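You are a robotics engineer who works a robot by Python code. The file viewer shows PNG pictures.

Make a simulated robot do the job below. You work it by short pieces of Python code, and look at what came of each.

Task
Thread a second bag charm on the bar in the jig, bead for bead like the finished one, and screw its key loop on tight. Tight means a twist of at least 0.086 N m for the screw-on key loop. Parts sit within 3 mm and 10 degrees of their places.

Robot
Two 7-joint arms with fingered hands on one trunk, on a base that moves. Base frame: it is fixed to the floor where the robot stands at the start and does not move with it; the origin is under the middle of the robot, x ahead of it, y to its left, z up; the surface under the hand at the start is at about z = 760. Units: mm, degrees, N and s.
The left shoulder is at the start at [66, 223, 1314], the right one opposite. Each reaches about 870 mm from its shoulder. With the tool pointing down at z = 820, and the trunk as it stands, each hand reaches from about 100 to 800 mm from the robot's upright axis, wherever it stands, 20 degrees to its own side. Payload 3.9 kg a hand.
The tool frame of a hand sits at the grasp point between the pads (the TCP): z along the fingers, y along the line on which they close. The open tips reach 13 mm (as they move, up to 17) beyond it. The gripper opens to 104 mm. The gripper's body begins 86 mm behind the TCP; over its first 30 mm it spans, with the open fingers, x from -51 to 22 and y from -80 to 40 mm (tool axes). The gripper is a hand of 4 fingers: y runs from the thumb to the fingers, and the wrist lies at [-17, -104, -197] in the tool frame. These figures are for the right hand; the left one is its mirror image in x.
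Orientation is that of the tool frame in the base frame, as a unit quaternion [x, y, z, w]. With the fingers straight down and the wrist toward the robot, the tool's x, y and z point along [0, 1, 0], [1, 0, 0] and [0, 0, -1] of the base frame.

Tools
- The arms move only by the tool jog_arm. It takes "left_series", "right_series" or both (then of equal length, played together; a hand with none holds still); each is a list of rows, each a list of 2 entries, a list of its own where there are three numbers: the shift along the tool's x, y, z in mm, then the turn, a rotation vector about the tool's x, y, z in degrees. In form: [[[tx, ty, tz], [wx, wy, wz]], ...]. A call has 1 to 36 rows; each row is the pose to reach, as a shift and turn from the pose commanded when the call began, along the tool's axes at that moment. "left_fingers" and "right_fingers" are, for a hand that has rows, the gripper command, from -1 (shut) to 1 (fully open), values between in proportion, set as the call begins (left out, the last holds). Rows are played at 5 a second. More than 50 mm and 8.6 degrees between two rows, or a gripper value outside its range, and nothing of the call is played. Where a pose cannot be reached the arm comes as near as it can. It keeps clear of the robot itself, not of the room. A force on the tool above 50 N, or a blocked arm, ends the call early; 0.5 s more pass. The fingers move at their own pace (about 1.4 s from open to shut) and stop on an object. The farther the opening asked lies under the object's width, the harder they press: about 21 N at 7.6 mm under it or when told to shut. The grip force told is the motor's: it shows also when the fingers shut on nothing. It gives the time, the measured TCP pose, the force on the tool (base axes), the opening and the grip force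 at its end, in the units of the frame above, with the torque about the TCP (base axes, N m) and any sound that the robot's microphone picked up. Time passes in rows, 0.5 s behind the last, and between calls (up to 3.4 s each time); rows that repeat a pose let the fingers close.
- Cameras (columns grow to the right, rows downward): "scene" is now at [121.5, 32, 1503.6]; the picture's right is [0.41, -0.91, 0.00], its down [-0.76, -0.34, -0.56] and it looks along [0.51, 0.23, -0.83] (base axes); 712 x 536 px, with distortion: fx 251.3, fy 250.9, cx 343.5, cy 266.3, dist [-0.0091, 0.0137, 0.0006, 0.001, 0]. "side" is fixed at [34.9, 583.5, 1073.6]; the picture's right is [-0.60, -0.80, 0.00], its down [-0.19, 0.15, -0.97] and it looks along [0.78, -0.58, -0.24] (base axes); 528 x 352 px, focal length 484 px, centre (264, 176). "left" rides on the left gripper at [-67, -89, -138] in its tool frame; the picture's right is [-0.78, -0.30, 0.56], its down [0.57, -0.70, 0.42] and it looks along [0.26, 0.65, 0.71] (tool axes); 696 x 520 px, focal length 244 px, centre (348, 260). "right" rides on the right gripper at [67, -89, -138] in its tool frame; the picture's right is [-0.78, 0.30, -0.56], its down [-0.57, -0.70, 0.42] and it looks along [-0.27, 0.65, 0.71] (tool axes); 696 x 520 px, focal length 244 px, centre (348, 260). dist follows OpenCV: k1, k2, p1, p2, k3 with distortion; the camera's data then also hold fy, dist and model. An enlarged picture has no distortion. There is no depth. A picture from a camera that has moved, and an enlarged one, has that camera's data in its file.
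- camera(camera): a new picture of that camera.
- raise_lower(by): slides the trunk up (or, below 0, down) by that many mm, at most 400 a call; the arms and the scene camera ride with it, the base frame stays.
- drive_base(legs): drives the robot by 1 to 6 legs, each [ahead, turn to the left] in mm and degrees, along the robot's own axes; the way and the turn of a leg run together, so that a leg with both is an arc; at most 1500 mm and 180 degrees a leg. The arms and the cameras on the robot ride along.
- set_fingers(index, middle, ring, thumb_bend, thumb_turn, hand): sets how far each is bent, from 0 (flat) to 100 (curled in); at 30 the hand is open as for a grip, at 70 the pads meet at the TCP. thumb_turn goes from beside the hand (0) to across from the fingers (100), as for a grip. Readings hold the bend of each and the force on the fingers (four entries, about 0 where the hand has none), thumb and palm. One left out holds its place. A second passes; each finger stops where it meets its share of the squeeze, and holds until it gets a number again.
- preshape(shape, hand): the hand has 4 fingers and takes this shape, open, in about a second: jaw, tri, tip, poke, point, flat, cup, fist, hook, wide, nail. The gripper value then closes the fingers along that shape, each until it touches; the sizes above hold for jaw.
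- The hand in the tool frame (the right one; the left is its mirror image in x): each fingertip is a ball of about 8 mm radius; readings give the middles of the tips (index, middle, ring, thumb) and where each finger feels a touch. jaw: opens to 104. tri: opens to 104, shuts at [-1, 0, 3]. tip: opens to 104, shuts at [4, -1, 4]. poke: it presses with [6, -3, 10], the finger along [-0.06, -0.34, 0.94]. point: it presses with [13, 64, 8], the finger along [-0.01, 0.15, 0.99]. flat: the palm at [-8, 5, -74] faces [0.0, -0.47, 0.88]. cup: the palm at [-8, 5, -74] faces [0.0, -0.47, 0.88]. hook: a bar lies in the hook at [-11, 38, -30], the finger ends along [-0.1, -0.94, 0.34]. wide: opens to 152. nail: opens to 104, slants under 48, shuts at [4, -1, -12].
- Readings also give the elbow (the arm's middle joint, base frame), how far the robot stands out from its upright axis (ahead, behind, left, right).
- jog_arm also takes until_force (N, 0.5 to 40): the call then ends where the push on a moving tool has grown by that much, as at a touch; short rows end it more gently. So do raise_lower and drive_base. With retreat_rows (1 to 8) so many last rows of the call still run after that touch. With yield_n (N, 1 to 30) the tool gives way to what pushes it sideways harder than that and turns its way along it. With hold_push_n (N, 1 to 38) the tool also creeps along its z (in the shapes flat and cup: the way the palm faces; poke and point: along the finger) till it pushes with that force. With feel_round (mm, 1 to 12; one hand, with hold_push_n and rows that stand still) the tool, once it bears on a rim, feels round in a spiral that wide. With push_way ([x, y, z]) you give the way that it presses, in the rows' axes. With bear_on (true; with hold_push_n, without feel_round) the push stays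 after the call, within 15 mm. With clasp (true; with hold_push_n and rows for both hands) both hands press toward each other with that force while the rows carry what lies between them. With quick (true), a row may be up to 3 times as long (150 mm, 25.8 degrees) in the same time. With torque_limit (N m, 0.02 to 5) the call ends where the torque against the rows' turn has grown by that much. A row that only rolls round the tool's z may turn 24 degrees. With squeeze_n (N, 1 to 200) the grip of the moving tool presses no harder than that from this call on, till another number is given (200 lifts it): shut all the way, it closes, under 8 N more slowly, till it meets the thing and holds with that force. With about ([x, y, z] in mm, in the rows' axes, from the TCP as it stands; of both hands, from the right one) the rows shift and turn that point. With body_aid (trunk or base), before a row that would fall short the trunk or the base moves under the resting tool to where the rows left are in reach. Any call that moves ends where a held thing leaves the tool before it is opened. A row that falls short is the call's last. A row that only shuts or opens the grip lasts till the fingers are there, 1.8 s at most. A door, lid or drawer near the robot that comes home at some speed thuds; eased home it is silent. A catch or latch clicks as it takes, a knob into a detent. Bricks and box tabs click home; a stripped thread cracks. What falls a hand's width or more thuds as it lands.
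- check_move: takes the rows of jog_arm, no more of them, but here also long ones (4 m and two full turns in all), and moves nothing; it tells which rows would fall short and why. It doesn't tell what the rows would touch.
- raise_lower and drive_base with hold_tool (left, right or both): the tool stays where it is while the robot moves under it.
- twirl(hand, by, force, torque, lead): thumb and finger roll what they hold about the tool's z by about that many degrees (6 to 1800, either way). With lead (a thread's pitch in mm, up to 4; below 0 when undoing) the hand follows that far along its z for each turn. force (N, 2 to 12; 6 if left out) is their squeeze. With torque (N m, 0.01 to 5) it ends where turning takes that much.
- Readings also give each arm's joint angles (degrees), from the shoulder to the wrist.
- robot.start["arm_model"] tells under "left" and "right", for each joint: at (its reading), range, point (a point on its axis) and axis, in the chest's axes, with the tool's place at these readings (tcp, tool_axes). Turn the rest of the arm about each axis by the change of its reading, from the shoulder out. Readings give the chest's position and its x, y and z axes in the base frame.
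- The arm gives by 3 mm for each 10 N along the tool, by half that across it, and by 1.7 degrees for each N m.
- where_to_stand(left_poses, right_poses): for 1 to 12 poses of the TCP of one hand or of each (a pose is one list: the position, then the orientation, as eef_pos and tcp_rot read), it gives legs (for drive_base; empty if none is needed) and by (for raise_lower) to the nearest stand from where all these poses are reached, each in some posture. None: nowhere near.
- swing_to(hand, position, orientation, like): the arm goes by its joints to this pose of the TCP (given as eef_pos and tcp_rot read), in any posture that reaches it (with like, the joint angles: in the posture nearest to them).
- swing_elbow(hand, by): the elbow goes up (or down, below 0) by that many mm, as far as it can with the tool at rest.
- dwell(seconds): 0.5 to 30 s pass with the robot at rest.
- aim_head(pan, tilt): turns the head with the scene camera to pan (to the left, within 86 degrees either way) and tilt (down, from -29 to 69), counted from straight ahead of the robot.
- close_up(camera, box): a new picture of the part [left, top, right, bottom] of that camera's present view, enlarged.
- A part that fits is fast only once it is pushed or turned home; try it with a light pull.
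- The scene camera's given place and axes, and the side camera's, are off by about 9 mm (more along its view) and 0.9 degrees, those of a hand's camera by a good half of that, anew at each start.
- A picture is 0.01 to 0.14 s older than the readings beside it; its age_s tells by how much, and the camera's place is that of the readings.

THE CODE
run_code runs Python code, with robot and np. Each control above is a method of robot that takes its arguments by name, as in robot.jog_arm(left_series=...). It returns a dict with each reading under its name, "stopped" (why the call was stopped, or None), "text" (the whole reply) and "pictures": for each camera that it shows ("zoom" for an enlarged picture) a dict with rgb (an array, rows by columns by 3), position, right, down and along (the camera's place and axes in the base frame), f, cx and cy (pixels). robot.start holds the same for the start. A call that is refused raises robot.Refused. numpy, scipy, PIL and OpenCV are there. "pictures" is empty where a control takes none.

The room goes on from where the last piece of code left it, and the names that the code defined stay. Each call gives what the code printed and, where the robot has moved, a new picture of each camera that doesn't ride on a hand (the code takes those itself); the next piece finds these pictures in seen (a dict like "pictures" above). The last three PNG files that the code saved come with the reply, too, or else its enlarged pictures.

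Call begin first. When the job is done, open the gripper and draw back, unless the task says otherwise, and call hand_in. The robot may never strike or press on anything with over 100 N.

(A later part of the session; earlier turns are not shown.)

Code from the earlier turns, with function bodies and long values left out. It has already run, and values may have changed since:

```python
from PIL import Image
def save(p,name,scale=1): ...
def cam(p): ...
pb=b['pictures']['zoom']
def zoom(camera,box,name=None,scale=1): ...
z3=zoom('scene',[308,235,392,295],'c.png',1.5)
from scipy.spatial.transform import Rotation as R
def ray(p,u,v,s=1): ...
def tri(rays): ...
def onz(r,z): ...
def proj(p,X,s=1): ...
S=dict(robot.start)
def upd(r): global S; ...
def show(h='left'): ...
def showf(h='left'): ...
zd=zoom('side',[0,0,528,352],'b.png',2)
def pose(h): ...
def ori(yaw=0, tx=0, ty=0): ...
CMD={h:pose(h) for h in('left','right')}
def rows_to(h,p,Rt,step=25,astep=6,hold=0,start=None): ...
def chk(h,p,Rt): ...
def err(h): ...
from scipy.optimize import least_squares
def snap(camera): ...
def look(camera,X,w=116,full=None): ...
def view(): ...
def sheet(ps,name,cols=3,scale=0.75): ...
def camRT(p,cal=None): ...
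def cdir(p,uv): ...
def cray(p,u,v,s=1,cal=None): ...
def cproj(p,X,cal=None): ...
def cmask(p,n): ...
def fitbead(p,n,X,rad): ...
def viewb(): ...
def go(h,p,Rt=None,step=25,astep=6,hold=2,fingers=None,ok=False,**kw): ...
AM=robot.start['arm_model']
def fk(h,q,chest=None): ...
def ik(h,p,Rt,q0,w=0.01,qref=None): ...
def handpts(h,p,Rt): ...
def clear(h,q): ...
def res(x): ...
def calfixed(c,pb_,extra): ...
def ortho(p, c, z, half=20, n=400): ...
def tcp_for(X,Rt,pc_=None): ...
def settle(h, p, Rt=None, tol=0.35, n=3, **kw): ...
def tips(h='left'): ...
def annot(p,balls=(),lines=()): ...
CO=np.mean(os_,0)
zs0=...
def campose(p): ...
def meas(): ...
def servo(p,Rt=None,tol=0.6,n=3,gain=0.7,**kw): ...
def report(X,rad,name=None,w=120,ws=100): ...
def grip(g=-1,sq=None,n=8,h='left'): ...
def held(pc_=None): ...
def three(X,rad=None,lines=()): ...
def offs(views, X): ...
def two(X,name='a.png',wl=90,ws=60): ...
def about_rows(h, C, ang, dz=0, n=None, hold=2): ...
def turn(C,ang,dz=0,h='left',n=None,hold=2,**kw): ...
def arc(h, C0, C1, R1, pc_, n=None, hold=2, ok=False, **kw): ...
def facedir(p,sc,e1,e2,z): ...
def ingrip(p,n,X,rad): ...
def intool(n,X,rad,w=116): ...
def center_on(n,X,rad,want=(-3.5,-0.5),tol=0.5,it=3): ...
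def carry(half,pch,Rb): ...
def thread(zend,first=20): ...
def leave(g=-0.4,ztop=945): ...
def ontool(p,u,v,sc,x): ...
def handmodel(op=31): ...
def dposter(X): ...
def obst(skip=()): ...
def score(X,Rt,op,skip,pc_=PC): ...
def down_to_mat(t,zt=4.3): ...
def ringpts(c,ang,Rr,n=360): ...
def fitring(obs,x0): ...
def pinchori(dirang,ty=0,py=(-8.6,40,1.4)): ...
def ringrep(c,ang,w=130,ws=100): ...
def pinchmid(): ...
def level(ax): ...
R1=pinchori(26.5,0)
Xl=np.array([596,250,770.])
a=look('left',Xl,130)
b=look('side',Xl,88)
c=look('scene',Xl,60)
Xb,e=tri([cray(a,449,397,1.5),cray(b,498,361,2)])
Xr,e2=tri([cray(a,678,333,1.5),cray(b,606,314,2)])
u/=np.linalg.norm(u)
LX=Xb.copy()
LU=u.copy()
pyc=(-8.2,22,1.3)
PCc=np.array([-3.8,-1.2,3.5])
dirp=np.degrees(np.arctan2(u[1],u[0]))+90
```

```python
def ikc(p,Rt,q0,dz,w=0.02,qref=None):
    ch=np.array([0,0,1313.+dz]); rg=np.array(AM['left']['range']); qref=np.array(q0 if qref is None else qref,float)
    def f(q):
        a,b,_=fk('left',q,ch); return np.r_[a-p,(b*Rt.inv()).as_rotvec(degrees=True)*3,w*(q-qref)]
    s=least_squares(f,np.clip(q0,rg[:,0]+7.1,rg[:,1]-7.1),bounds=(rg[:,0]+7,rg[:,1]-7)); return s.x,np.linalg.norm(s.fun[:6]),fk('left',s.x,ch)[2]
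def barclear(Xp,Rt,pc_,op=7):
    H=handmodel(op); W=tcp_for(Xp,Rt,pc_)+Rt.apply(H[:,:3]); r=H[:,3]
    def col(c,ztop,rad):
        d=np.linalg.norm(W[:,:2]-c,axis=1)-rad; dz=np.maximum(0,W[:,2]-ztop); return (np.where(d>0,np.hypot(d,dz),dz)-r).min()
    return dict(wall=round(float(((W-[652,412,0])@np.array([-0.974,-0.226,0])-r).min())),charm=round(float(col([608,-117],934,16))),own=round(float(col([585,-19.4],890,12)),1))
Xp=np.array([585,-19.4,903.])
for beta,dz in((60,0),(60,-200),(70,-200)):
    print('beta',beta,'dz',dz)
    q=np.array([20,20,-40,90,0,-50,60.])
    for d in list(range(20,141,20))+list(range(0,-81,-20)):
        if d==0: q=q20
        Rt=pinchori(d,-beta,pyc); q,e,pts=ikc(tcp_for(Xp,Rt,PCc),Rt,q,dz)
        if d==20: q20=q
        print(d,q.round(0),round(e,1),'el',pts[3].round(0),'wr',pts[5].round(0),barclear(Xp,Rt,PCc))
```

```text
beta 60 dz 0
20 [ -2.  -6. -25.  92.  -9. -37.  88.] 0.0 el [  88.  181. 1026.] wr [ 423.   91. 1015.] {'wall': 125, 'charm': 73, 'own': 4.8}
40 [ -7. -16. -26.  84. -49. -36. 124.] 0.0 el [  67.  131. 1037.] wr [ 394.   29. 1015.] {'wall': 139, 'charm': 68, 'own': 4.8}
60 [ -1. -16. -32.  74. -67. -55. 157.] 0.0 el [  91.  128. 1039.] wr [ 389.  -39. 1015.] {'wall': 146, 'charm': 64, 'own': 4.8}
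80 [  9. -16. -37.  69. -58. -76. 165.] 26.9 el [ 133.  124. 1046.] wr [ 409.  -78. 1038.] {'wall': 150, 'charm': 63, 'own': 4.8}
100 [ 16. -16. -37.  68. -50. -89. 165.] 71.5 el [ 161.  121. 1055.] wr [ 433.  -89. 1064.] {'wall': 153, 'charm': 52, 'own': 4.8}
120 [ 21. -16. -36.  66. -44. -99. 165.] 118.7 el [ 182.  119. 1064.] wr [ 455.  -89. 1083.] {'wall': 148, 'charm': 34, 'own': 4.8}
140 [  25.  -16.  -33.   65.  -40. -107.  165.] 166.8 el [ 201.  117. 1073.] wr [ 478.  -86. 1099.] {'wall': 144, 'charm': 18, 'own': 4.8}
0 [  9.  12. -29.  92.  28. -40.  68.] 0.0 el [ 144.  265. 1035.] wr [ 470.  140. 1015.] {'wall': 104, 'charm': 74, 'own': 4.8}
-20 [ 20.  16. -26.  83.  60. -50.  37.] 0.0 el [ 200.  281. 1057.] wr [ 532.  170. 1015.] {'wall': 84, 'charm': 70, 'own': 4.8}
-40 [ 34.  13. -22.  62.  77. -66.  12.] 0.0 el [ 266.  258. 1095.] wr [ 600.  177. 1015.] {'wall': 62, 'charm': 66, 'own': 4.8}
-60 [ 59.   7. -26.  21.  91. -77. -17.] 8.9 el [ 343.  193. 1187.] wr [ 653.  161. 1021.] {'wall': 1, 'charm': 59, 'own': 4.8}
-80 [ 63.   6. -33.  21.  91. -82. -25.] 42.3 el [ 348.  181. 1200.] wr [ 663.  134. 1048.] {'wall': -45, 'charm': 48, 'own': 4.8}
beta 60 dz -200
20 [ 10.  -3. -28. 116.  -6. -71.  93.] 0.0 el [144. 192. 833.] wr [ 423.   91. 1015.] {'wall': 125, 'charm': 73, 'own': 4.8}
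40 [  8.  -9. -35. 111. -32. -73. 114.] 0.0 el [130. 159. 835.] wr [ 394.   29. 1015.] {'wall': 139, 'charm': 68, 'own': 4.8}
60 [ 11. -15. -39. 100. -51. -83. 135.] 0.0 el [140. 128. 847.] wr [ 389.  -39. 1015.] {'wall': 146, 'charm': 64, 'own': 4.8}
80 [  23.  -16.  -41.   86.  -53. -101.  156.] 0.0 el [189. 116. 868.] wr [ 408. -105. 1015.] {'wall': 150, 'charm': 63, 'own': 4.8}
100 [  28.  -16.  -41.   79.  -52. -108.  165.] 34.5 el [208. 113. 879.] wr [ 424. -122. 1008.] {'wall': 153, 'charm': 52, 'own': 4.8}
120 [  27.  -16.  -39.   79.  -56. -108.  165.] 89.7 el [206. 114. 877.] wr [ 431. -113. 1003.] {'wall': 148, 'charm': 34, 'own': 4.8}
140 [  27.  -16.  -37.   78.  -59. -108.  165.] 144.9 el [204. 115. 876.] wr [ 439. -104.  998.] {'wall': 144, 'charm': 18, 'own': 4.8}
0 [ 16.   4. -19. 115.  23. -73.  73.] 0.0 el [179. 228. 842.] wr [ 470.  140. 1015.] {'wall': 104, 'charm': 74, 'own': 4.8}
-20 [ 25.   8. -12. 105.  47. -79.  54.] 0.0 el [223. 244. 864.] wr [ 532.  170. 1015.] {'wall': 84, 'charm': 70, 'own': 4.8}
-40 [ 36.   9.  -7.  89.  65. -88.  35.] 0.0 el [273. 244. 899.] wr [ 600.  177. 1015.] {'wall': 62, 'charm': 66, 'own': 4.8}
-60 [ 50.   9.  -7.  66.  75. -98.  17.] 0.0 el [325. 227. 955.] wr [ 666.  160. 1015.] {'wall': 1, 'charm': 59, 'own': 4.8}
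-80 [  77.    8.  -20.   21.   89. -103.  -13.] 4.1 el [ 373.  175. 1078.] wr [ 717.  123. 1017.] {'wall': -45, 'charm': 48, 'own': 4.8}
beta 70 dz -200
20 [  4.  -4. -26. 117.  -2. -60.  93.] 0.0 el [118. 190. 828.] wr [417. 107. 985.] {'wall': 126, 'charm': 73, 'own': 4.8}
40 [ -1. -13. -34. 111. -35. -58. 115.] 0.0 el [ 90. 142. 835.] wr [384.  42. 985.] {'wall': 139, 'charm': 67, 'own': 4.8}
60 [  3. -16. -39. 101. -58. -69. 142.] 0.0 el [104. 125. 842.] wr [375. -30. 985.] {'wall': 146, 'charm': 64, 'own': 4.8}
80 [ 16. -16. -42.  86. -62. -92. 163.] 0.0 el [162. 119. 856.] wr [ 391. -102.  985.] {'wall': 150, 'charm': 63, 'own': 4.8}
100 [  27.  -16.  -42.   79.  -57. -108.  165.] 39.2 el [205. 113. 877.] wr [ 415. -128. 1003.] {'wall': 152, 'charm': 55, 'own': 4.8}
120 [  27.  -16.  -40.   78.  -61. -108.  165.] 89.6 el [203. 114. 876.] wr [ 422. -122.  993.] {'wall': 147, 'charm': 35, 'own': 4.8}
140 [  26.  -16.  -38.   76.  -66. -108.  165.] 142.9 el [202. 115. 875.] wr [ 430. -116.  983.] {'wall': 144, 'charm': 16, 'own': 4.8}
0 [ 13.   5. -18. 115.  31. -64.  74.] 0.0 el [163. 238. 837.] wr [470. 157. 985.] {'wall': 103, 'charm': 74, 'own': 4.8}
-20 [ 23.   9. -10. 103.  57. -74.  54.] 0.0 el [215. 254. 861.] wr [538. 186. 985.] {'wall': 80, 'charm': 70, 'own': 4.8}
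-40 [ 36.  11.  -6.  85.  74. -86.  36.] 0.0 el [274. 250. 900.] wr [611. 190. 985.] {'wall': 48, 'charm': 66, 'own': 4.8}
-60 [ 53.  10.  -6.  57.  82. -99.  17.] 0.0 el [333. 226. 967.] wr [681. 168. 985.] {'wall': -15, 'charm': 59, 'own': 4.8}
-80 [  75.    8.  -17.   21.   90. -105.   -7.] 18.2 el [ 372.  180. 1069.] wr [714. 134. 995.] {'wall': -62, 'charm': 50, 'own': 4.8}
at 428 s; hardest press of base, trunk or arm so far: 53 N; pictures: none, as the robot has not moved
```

```python
def pinch2(dirang,ty,roll,py=pyc):
    # roll: about the level line across the pinch, thumb side up for roll>0
    v=np.array([np.cos(np.radians(dirang+90)),np.sin(np.radians(dirang+90)),0]); return R.from_rotvec(v*np.radians(roll))*pinchori(dirang,ty,py)
for al in(45,48,50):
  for roll in(0,5,8):
    Rt=pinch2(dirp,al,roll); Xp=LX+LU*6.5+[0,0,2]; out=[]
    for op in(20,7):
        H=handmodel(op); W=tcp_for(Xp,Rt,PCc)+Rt.apply(H[:,:3]); low=W[:,2]-H[:,3]
        out+=[low[(H[:,1]>0)].min().round(1),low[(H[:,1]<0)&(H[:,2]>-60)].min().round(1)]
    print(al,roll,'idx/thumb low open, shut',out,'cam',low[-10:].min().round(0),Xp[2].round(1))
Rt=pinch2(dirp,47,6)
for dz in(0,-100,-150):
    q,e,pts=ikc(tcp_for(Xp,Rt,PCc),Rt,S['left_joint angles'],dz); print(dz,q.round(0),e.round(1),pts[3:].round(0).tolist())
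print(S['left_joint angles'],S['chest position'])
```

```text
45 0 idx/thumb low open, shut [np.float64(767.9), np.float64(762.3), np.float64(766.1), np.float64(764.2)] cam 786.0 774.4
45 5 idx/thumb low open, shut [np.float64(766.3), np.float64(764.3), np.float64(765.0), np.float64(765.6)] cam 792.0 774.4
45 8 idx/thumb low open, shut [np.float64(765.3), np.float64(765.4), np.float64(764.3), np.float64(766.4)] cam 796.0 774.4
48 0 idx/thumb low open, shut [np.float64(767.9), np.float64(762.4), np.float64(766.0), np.float64(764.3)] cam 778.0 774.4
48 5 idx/thumb low open, shut [np.float64(766.3), np.float64(764.4), np.float64(764.9), np.float64(765.7)] cam 784.0 774.4
48 8 idx/thumb low open, shut [np.float64(765.3), np.float64(765.6), np.float64(764.3), np.float64(766.6)] cam 787.0 774.4
50 0 idx/thumb low open, shut [np.float64(768.0), np.float64(762.5), np.float64(766.0), np.float64(764.5)] cam 772.0 774.4
50 5 idx/thumb low open, shut [np.float64(766.3), np.float64(764.5), np.float64(764.9), np.float64(765.9)] cam 778.0 774.4
50 8 idx/thumb low open, shut [np.float64(765.3), np.float64(765.6), np.float64(764.2), np.float64(766.7)] cam 781.0 774.4
0 [  58.   -2. -140.   20.   73.  -77.   92.] 8.4 [[301.0, 162.0, 1134.0], [385.0, 139.0, 1061.0], [562.0, 74.0, 914.0], [575.0, 122.0, 889.0]]
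-100 [  46.   17.  -70.   52.    5. -104.   77.] 0.0 [[301.0, 251.0, 1027.0], [383.0, 205.0, 964.0], [572.0, 69.0, 906.0], [583.0, 118.0, 882.0]]
-150 [  40.   15.  -51.   58.  -16. -108.   64.] 0.0 [[282.0, 251.0, 957.0], [371.0, 200.0, 910.0], [572.0, 69.0, 906.0], [583.0, 118.0, 882.0]]
[21.5, 44.0, -51.7, 91.8, 7.1, -71.3, 93.2] [-0.2, 0.9, 1312.4]
at 428 s; hardest press of base, trunk or arm so far: 53 N; pictures: none, as the robot has not moved
```

```python
Rt=pinch2(dirp,0,0); Xp=LX+LU*6.0; print(Xp,dirp)
OFF=np.array([0.3,-1.0,0])
go('left',tcp_for(Xp+[0,0,25],Rt,PCc)+OFF,Rt,step=6,fingers=-0.55); showf()
go('left',CMD['left'][0]+[0,0,-14],step=3,until_force=2.5,hold=3)
def caprep(X,u_,w=116,ws=88):
    a=look('left',X,w); b=look('side',X+[0,0,6],ws); hp,hr=campose(a); T2=hp+hr.apply(S['left_fingertips']); B=[(T2[0],8),(T2[3],8)]; L2=[(T2[0],T2[3]),(X-u_*6,X+u_*20)]
    Image.fromarray(annot(a,B,L2)).resize((1044,780),Image.LANCZOS).save('a.png'); Image.fromarray(annot(b,B,L2)).resize((1056,704),Image.LANCZOS).save('b.png')
    print('cap in tool',hr.inv().apply(X-hp),'pinch mid - cap',(T2[0]+T2[3])/2-X,'dir',np.degrees(np.arctan2(*(T2[0]-T2[3])[[1,0]])))
    return a,b
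a,b=caprep(Xp,LU)
```

```text
[596.74 251.96 772.5 ] 25.713737491212314
left tip open 26.5 bend [62.0, 93.0, 95.0, 60.0, 100.0] tips [[-8.1, 18.7, 4.1], [11.4, -3.3, -45.9], [30.0, -6.8, -54.2], [-0.2, -21.5, 3.7]] ff [0.0, 0.0, 0.0, 0.0, 0.0, 0.0]
cap in tool [-1.98 -2.63 13.35] pinch mid - cap [ 1.93 -0.81  9.55] dir 34.9668916918801
at 432 s; hardest press of base, trunk or arm so far: 53 N; pictures: scene, side, a.png, b.png
```

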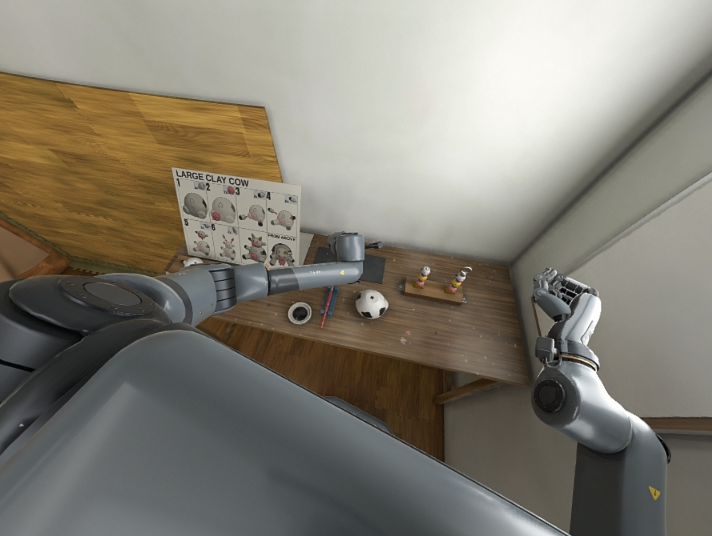

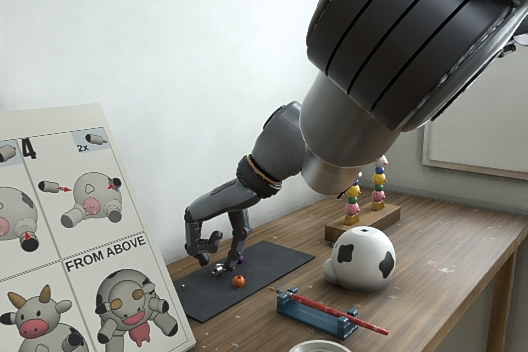

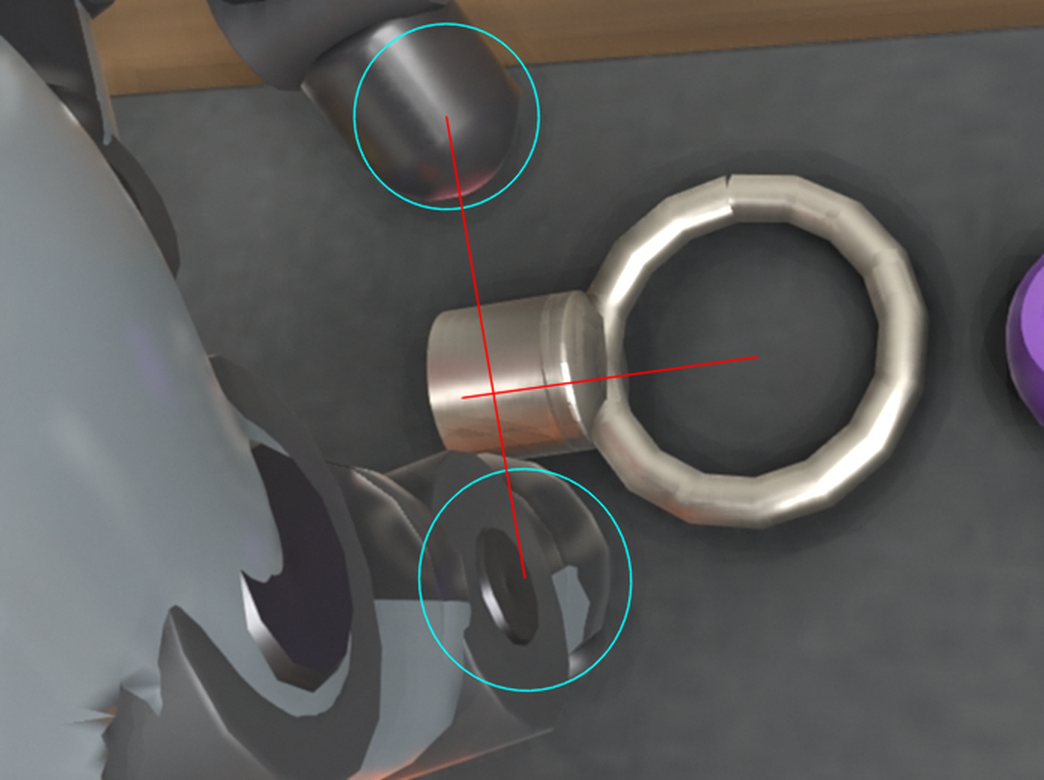

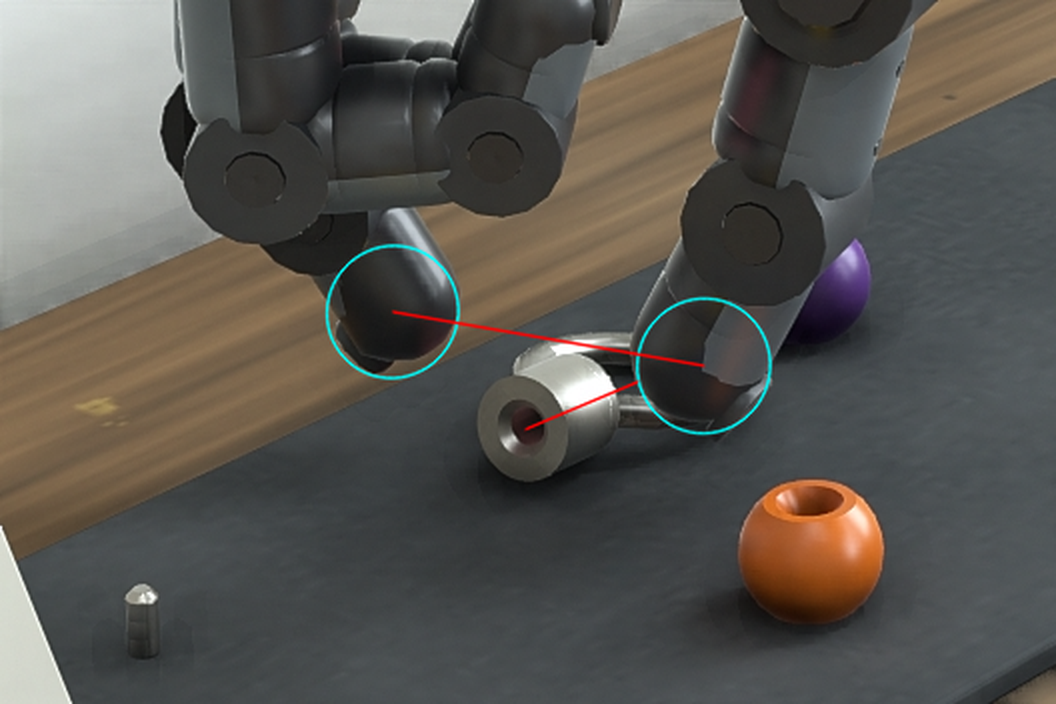

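```python
Xb,e=tri([cray(a,438,382,1.5),cray(b,523,429,2)]); Xp=Xb+LU*5.8; hp,hr=campose(a); t=hr.inv().apply(Xp-hp); print(Xb,e,t)
d=hr.apply(t-PCc); print(d)
go('left',CMD['left'][0]+[d[0],d[1],-3],step=1.5,until_force=2.5,hold=2)
c0=CMD['left']
r=go('left',CMD['left'][0]+[0,0,d[2]+3+0.5],step=0.6,until_force=1.8,ok=True,hold=3)
if r['stopped']: CMD['left']=(np.r_[c0[0][:2],CMD['left'][0][2]],c0[1])
upd(robot.dwell(seconds=1)); show(); showf(); print(S['left_mean force'])
a,b=caprep(Xp,LU)
```

```text
[594.03 258.57 774.51] [0.93, 0.93] [-0.82 -1.69 12.36]
[-2.03  1.9  -8.94]
!! stopped/short: stopped in row 13 (left hand): the force on the tool changed by as much as was asked; the commanded pose now lies on the row's line, as far along as the tool got [591.9 254.7 778.7] [592.93 256.27 778.54]
left pos [592.4, 255.2, 777.3] q [0.375, 0.927, 0.019, 0.019] F [-0.4, -0.4, 0.6] T [-0.01, 0.0, 0.0] open 26.7 gf 0.1 stopped None
left tip open 26.7 bend [62.0, 93.0, 95.0, 60.0, 100.0] tips [[-8.1, 18.7, 4.1], [11.4, -3.3, -45.9], [30.0, -6.8, -54.2], [-0.1, -19.9, 2.1]] ff [0.1, 0.0, 0.0, 0.0, 0.7, 0.0]
[-0.51, -0.05, 1.12]
cap in tool [-4.73 -0.02  5.63] pinch mid - cap [-0.98 -0.03  2.48] dir 34.10037555943442
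at 438 s; hardest press of base, trunk or arm so far: 53 N; pictures: scene, side, a.png, b.png
```

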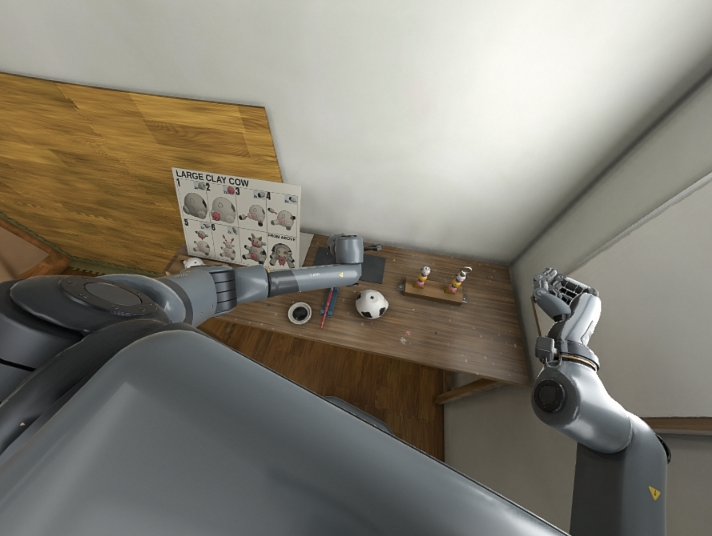

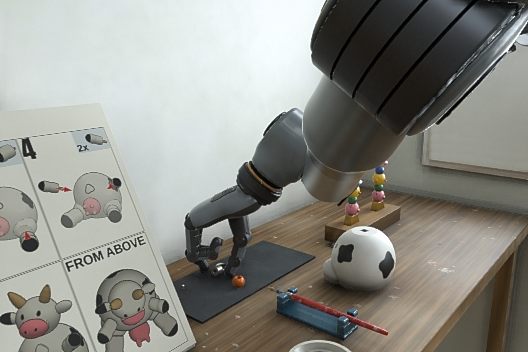

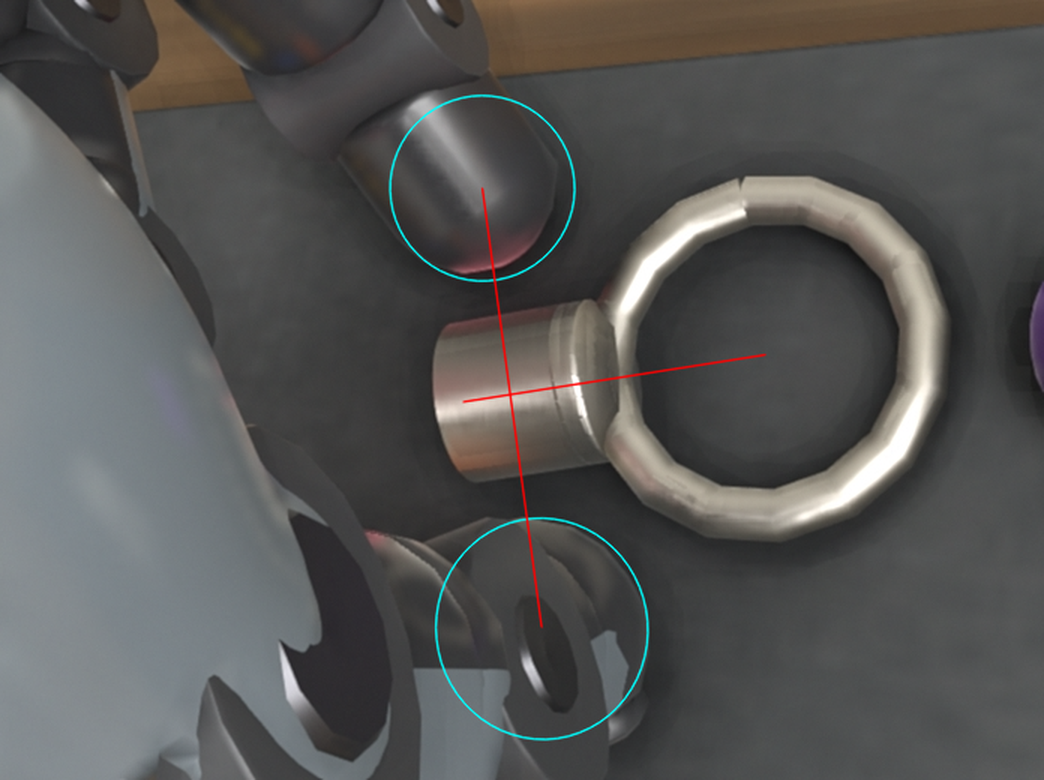

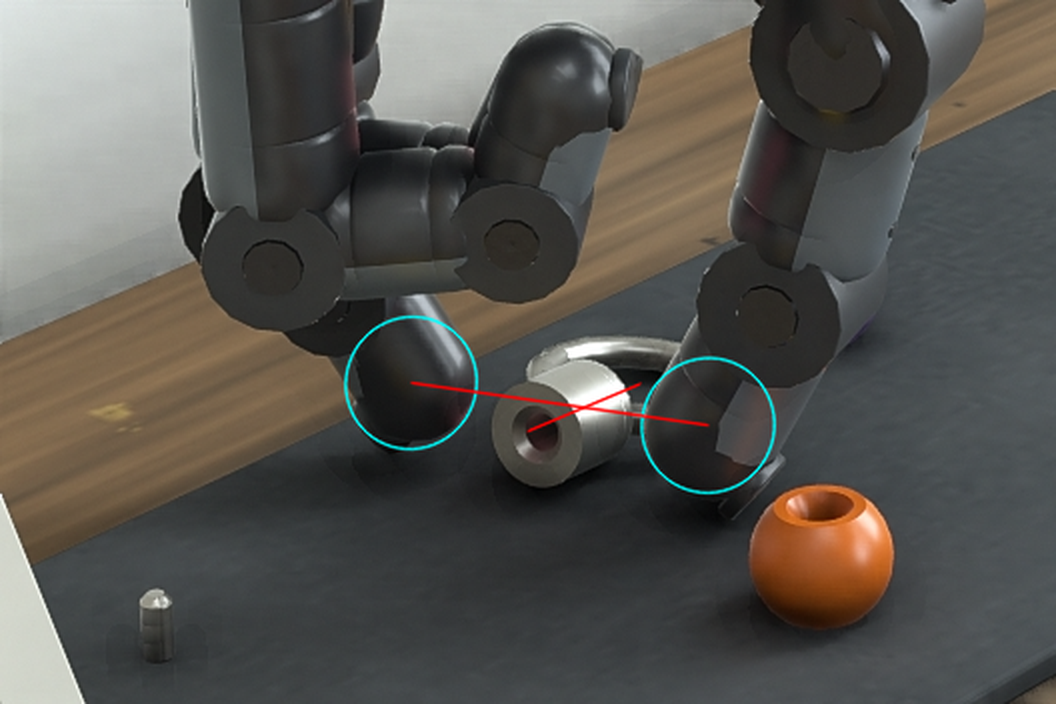

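```python
Rt=pinch2(dirp,0,3.5)
arc('left',None,CMD['left'][0]+CMD['left'][1].apply(PCc)+[0,0,-0.9],Rt,PCc,n=3,hold=4); print(S['left_mean force'],S['left_finger forces'])
r=grip(-1,5,10); show(); showf(); print(S.get('left_mean force'),S.get('left_touch'))
if r['stopped'] is None:
    go('left',CMD['left'][0]+[0,0,7],step=1.5,hold=8); showf(); print(S.get('left_touch'))
a,b=two(held())
```

```text
[-0.17, 0.09, -0.01] [0.1, 0.0, 0.0, 0.0, 0.0, 0.1]
left pos [592.4, 255.0, 777.5] q [0.377, 0.926, -0.004, -0.002] F [0.8, 0.9, 1.8] T [0.03, -0.03, -0.01] open 0.6 gf 5.5 stopped None
left tip open 0.6 bend [67.0, 99.0, 100.0, 69.0, 100.0] tips [[-7.4, 8.8, 4.6], [11.8, -3.1, -56.1], [29.3, -6.2, -61.9], [1.1, -12.0, 2.6]] ff [7.8, 0.0, 0.0, 0.0, 6.0, 0.0]
[0.17, 0.54, 2.38] [[-7.5, 5.8, 8.1], None, None, [-1.1, -6.8, 4.5]]
left tip open 0.5 bend [67.0, 100.0, 100.0, 69.0, 100.0] tips [[-6.3, 8.9, 4.5], [10.2, -1.7, -55.9], [30.0, -4.6, -63.5], [0.1, -11.6, 3.1]] ff [4.9, 0.1, 0.0, 0.0, 5.1, 0.1]
[[-5.6, 3.9, 6.6], None, None, [-2.6, -6.3, 6.3]]
at 445 s; hardest press of base, trunk or arm so far: 53 N; pictures: scene, side, a.png, b.png
```

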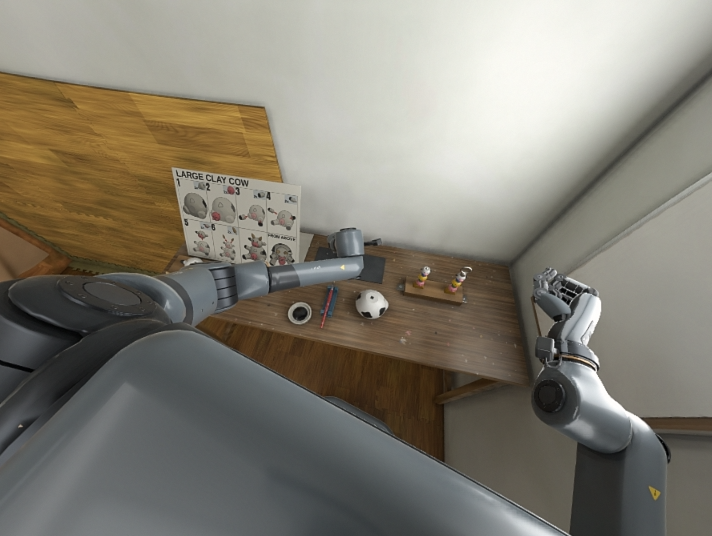

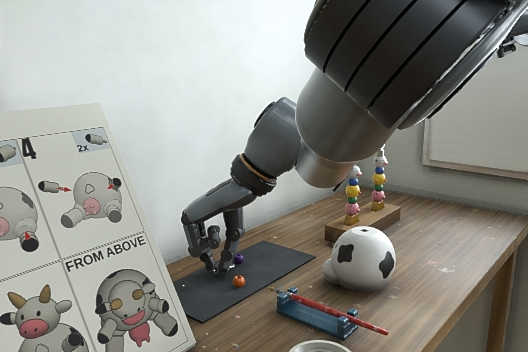

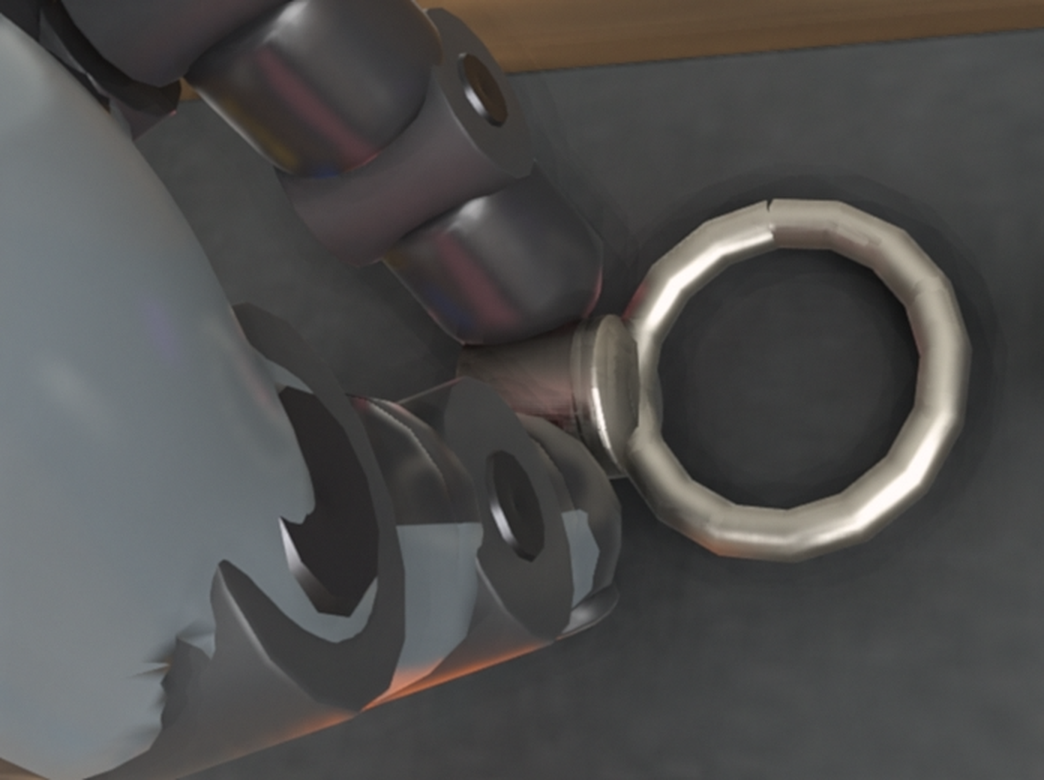

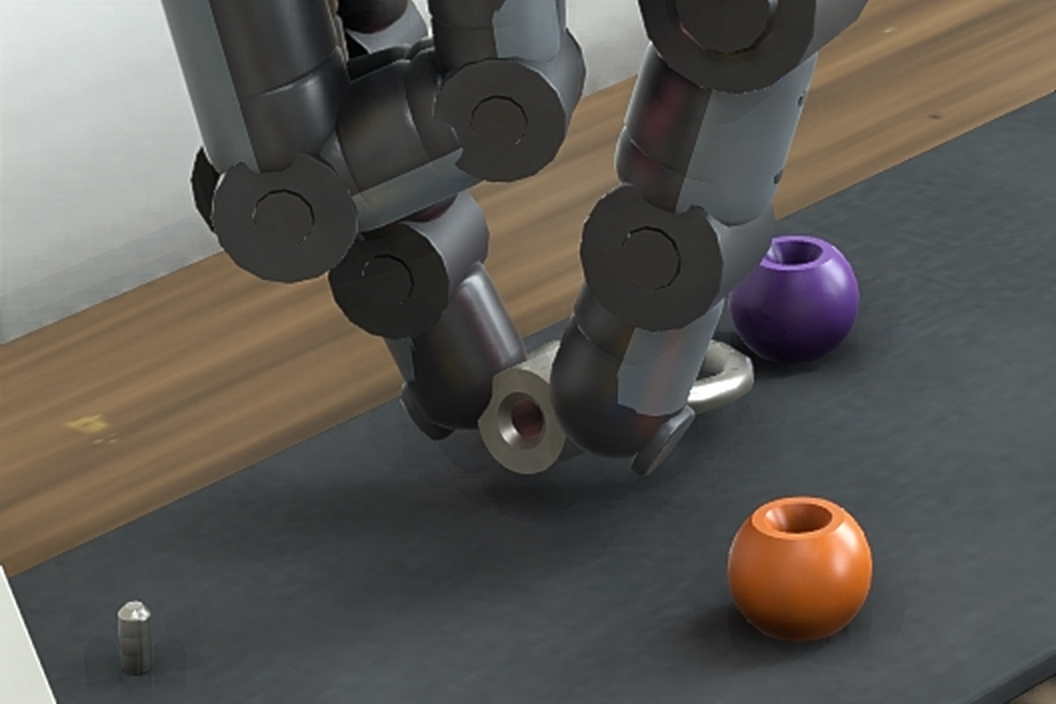

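```python
for X0,d in(([605,262,774],-45),([605,262,774],-60),([600,250,774],-60),([600,250,774],-75),([605,270,774],-35)):
    X0=np.array(X0,float); sk=('loop','chick','blue','cow')
    R_=pinch2(d,47,5); q,e,pts=ikc(tcp_for(X0,R_,PCc),R_,[15,25,-30,90,30,-50,20],-100)
    print(X0,d,'upright',{k:round(float(v)) for k,v in score(X0,pinch2(d,0,3.5),22,sk,PCc).items()},'lean',{k:round(float(v)) for k,v in score(X0,R_,22,sk,PCc).items()},q.round(0),e.round(1),pts[[3,5]].round(0).tolist(),'cam',(tcp_for(X0,R_,PCc)+R_.apply(CO)).round(0))
```

```text
[605. 262. 774.] -45 upright {'poster': 31, 'wall': 19, 'orange': 30, 'purple': 25} lean {'poster': 102, 'wall': 61, 'orange': 12, 'purple': 11} [  2.  28. -30.  89. -38. -33.  25.] 0.0 [[104.0, 347.0, 953.0], [423.0, 227.0, 904.0]] cam [441. 193. 810.]
[605. 262. 774.] -60 upright {'poster': 12, 'wall': 17, 'orange': 35, 'purple': 19} lean {'poster': 72, 'wall': 64, 'orange': 16, 'purple': 11} [ -2.  29. -25.  93. -15. -19.  -6.] 0.0 [[86.0, 352.0, 953.0], [420.0, 275.0, 904.0]] cam [429. 237. 810.]
[600. 250. 774.] -60 upright {'poster': 25, 'wall': 24, 'orange': 26, 'purple': 8} lean {'poster': 84, 'wall': 72, 'orange': 8, 'purple': 1} [ -3.  28. -25.  94. -17. -20.  -5.] 0.0 [[82.0, 346.0, 950.0], [415.0, 263.0, 904.0]] cam [424. 225. 810.]
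[600. 250. 774.] -75 upright {'poster': 5, 'wall': 26, 'orange': 31, 'purple': 6} lean {'poster': 54, 'wall': 74, 'orange': 15, 'purple': 6} [  2.  45. -35.  95.   3.  -9. -12.] 0.0 [[106.0, 414.0, 997.0], [425.0, 311.0, 904.0]] cam [424. 272. 810.]
[605. 270. 774.] -35 upright {'poster': 34, 'wall': 20, 'orange': 31, 'purple': 37} lean {'poster': 99, 'wall': 55, 'orange': 12, 'purple': 17} [  8.  33. -39.  88. -39. -48.  39.] 0.0 [[134.0, 364.0, 966.0], [432.0, 204.0, 904.0]] cam [456. 173. 810.]
at 445 s; hardest press of base, trunk or arm so far: 53 N; pictures: none, as the robot has not moved
```

```python
print('post far',tri([cray(pb,421,214),cray(z3,353,697,1.5)]),'post near',tri([cray(pb,387,237),cray(z3,267,680,1.5)]))
print('brush end',tri([cray(zd,772,665,2),cray(zs0,703,764,1.5)]),'rear posts',tri([cray(zd,704,622,2),cray(zs0,739,696,1.5)]))
C=CMD['left'][0]+CMD['left'][1].apply(PCc)
arc('left',None,np.array([601,268,C[2]+2]),pinch2(-42,0,3.5),PCc,n=28,until_force=3); showf(); print(S.get('left_touch'))
c0=CMD['left']
r=go('left',CMD['left'][0]+[0,0,-9],step=0.7,until_force=1.6,ok=True,hold=3)
if r['stopped']: CMD['left']=(np.r_[c0[0][:2],CMD['left'][0][2]],c0[1])
upd(robot.dwell(seconds=1)); show(); showf(); print(S['left_mean force'])
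a,b=two(held())
```

```text
post far (array([466.87, 218.24, 784.82]), [0.14, 0.14]) post near (array([461.58, 240.19, 784.7 ]), [0.54, 0.54])
brush end (array([331.  , 199.52, 781.65]), [0.64, 0.64]) rear posts (array([381.29, 199.19, 784.97]), [0.73, 0.73])
left tip open 0.4 bend [67.0, 100.0, 100.0, 69.0, 100.0] tips [[-6.3, 8.9, 4.5], [10.2, -1.7, -55.9], [30.0, -4.6, -63.5], [0.1, -11.6, 3.1]] ff [4.8, 0.0, 0.1, 0.0, 4.9, 0.0]
[[-5.2, 4.2, 7.6], None, None, [-2.3, -5.6, 5.8]]
!! stopped/short: stopped in row 11 (left hand): the force on the tool changed by as much as was asked; the commanded pose now lies on the row's line, as far along as the tool got [603.4 269.9 779.1] [603.53 271.08 777.82]
left pos [603.4, 269.8, 778.9] q [0.827, 0.562, -0.002, -0.003] F [0.3, 0.6, -0.1] T [0.02, 0.02, 0.01] open 0.7 gf 4.8 stopped None
left tip open 0.7 bend [67.0, 100.0, 100.0, 69.0, 100.0] tips [[-6.3, 8.9, 4.5], [10.2, -1.7, -55.9], [30.0, -4.6, -63.5], [1.5, -10.9, 3.6]] ff [5.5, 0.1, 0.0, 0.0, 5.4, 0.0]
[0.14, -0.03, 0.4]
at 455 s; hardest press of base, trunk or arm so far: 53 N; pictures: scene, side, a.png, b.png
```

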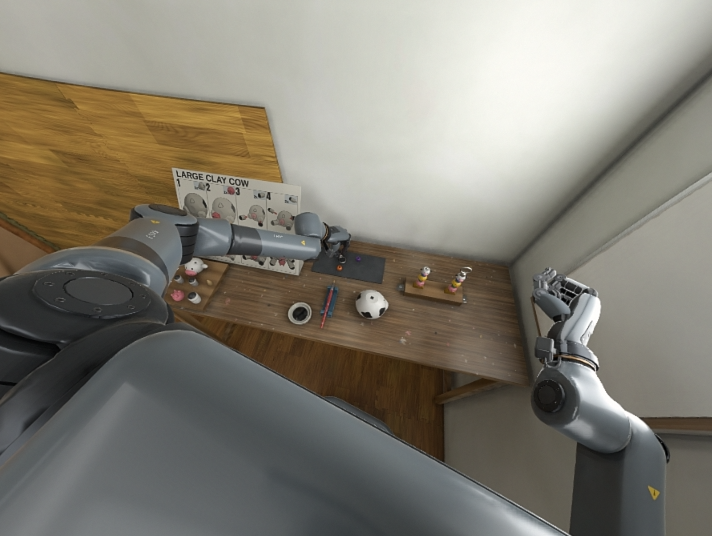

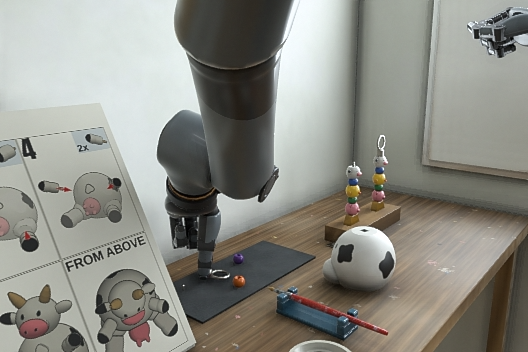

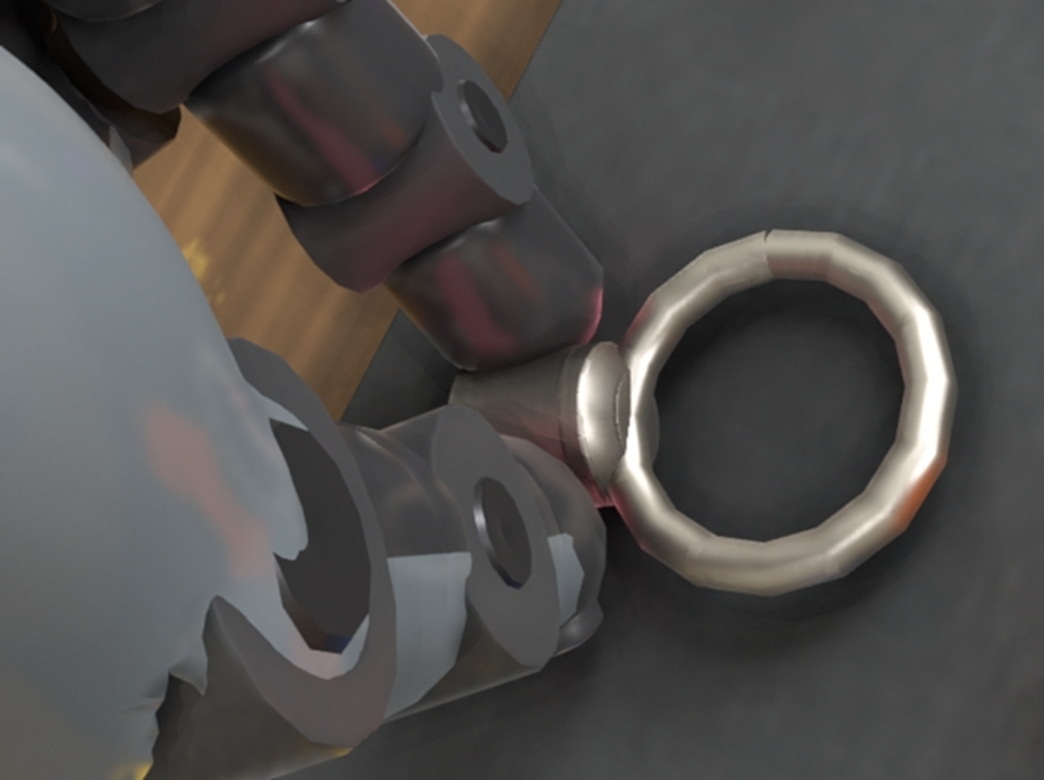

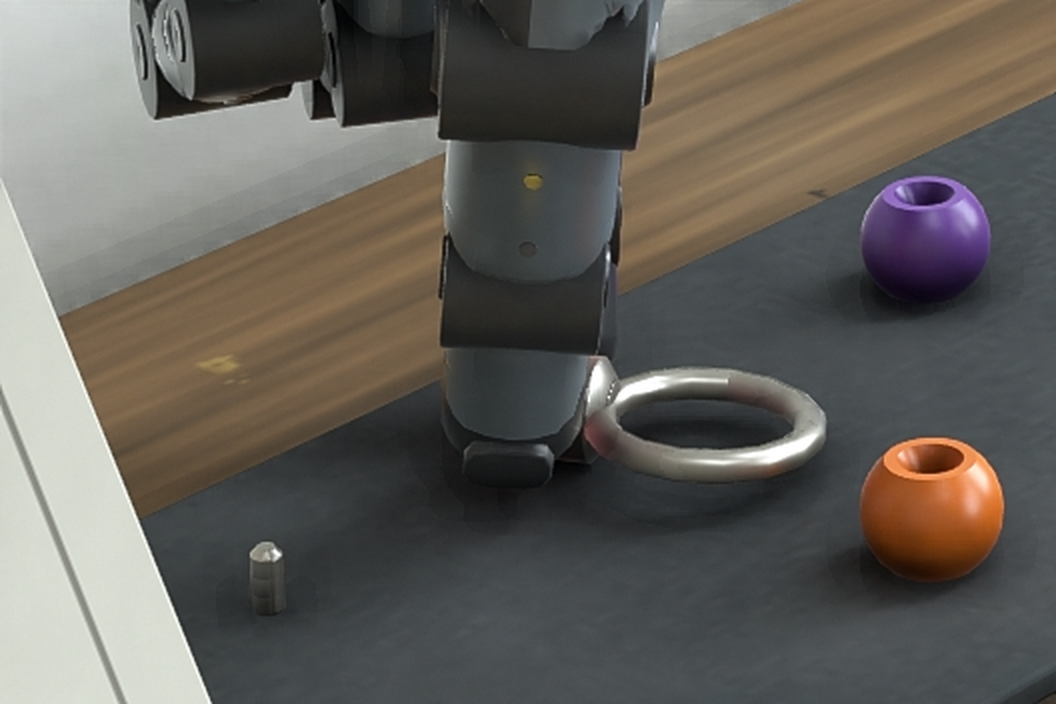

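```python
r=grip(-0.55,None,6); showf()
go('left',CMD['left'][0]+[0,0,25],step=4)
Xl=np.array([590,258,770.]); a=look('left',Xl,116); b=look('side',Xl,88); save(a,'a.png',1.5); save(b,'b.png',2)
go('left',CMD['left'][0]+[-25,-40,30],step=8)
go('left',[565,215,960],pinch2(-25,20,3),step=12); show()
r=upd(robot.raise_lower(by=-100)); show(); show('right'); print(r['stopped'],S['chest position'],S['left_elbow'],S['right_elbow'],S['stands out'])
CMD['left']=(CMD['left'][0]+[0,0,-100],CMD['left'][1]); CMD['right']=pose('right')
```

```text
left tip open 22.3 bend [62.0, 93.0, 95.0, 62.0, 100.0] tips [[-7.9, 17.7, 3.9], [11.0, -4.0, -45.9], [30.3, -7.0, -55.0], [1.5, -21.4, 3.0]] ff [0.0, 0.0, 0.0, 0.1, 0.0, 0.0]
left pos [563.6, 214.1, 960.7] q [0.731, 0.66, 0.161, -0.062] F [-0.7, -0.1, -0.4] T [0.04, 0.03, -0.01] open 22.3 gf 0.0 stopped None
left pos [565.1, 213.9, 861.8] q [0.732, 0.66, 0.161, -0.062] F [-1.1, -0.4, -0.1] T [-0.03, 0.01, 0.0] open 22.3 gf 0.0 stopped None
right pos [499.0, -196.7, 989.2] q [0.72, 0.423, 0.55, -0.034] F [0.5, -0.4, 0.4] T [0.0, -0.02, -0.02] open 0.0 gf 0.0 stopped None
None [0.7, 0.1, 1214.2] [216.8, 449.8, 1103.4] [-56.8, -279.6, 958.6] [606.0, 235.0, 518.0, 345.0]
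at 466 s; hardest press of base, trunk or arm so far: 53 N; pictures: scene, side, a.png, b.png
```

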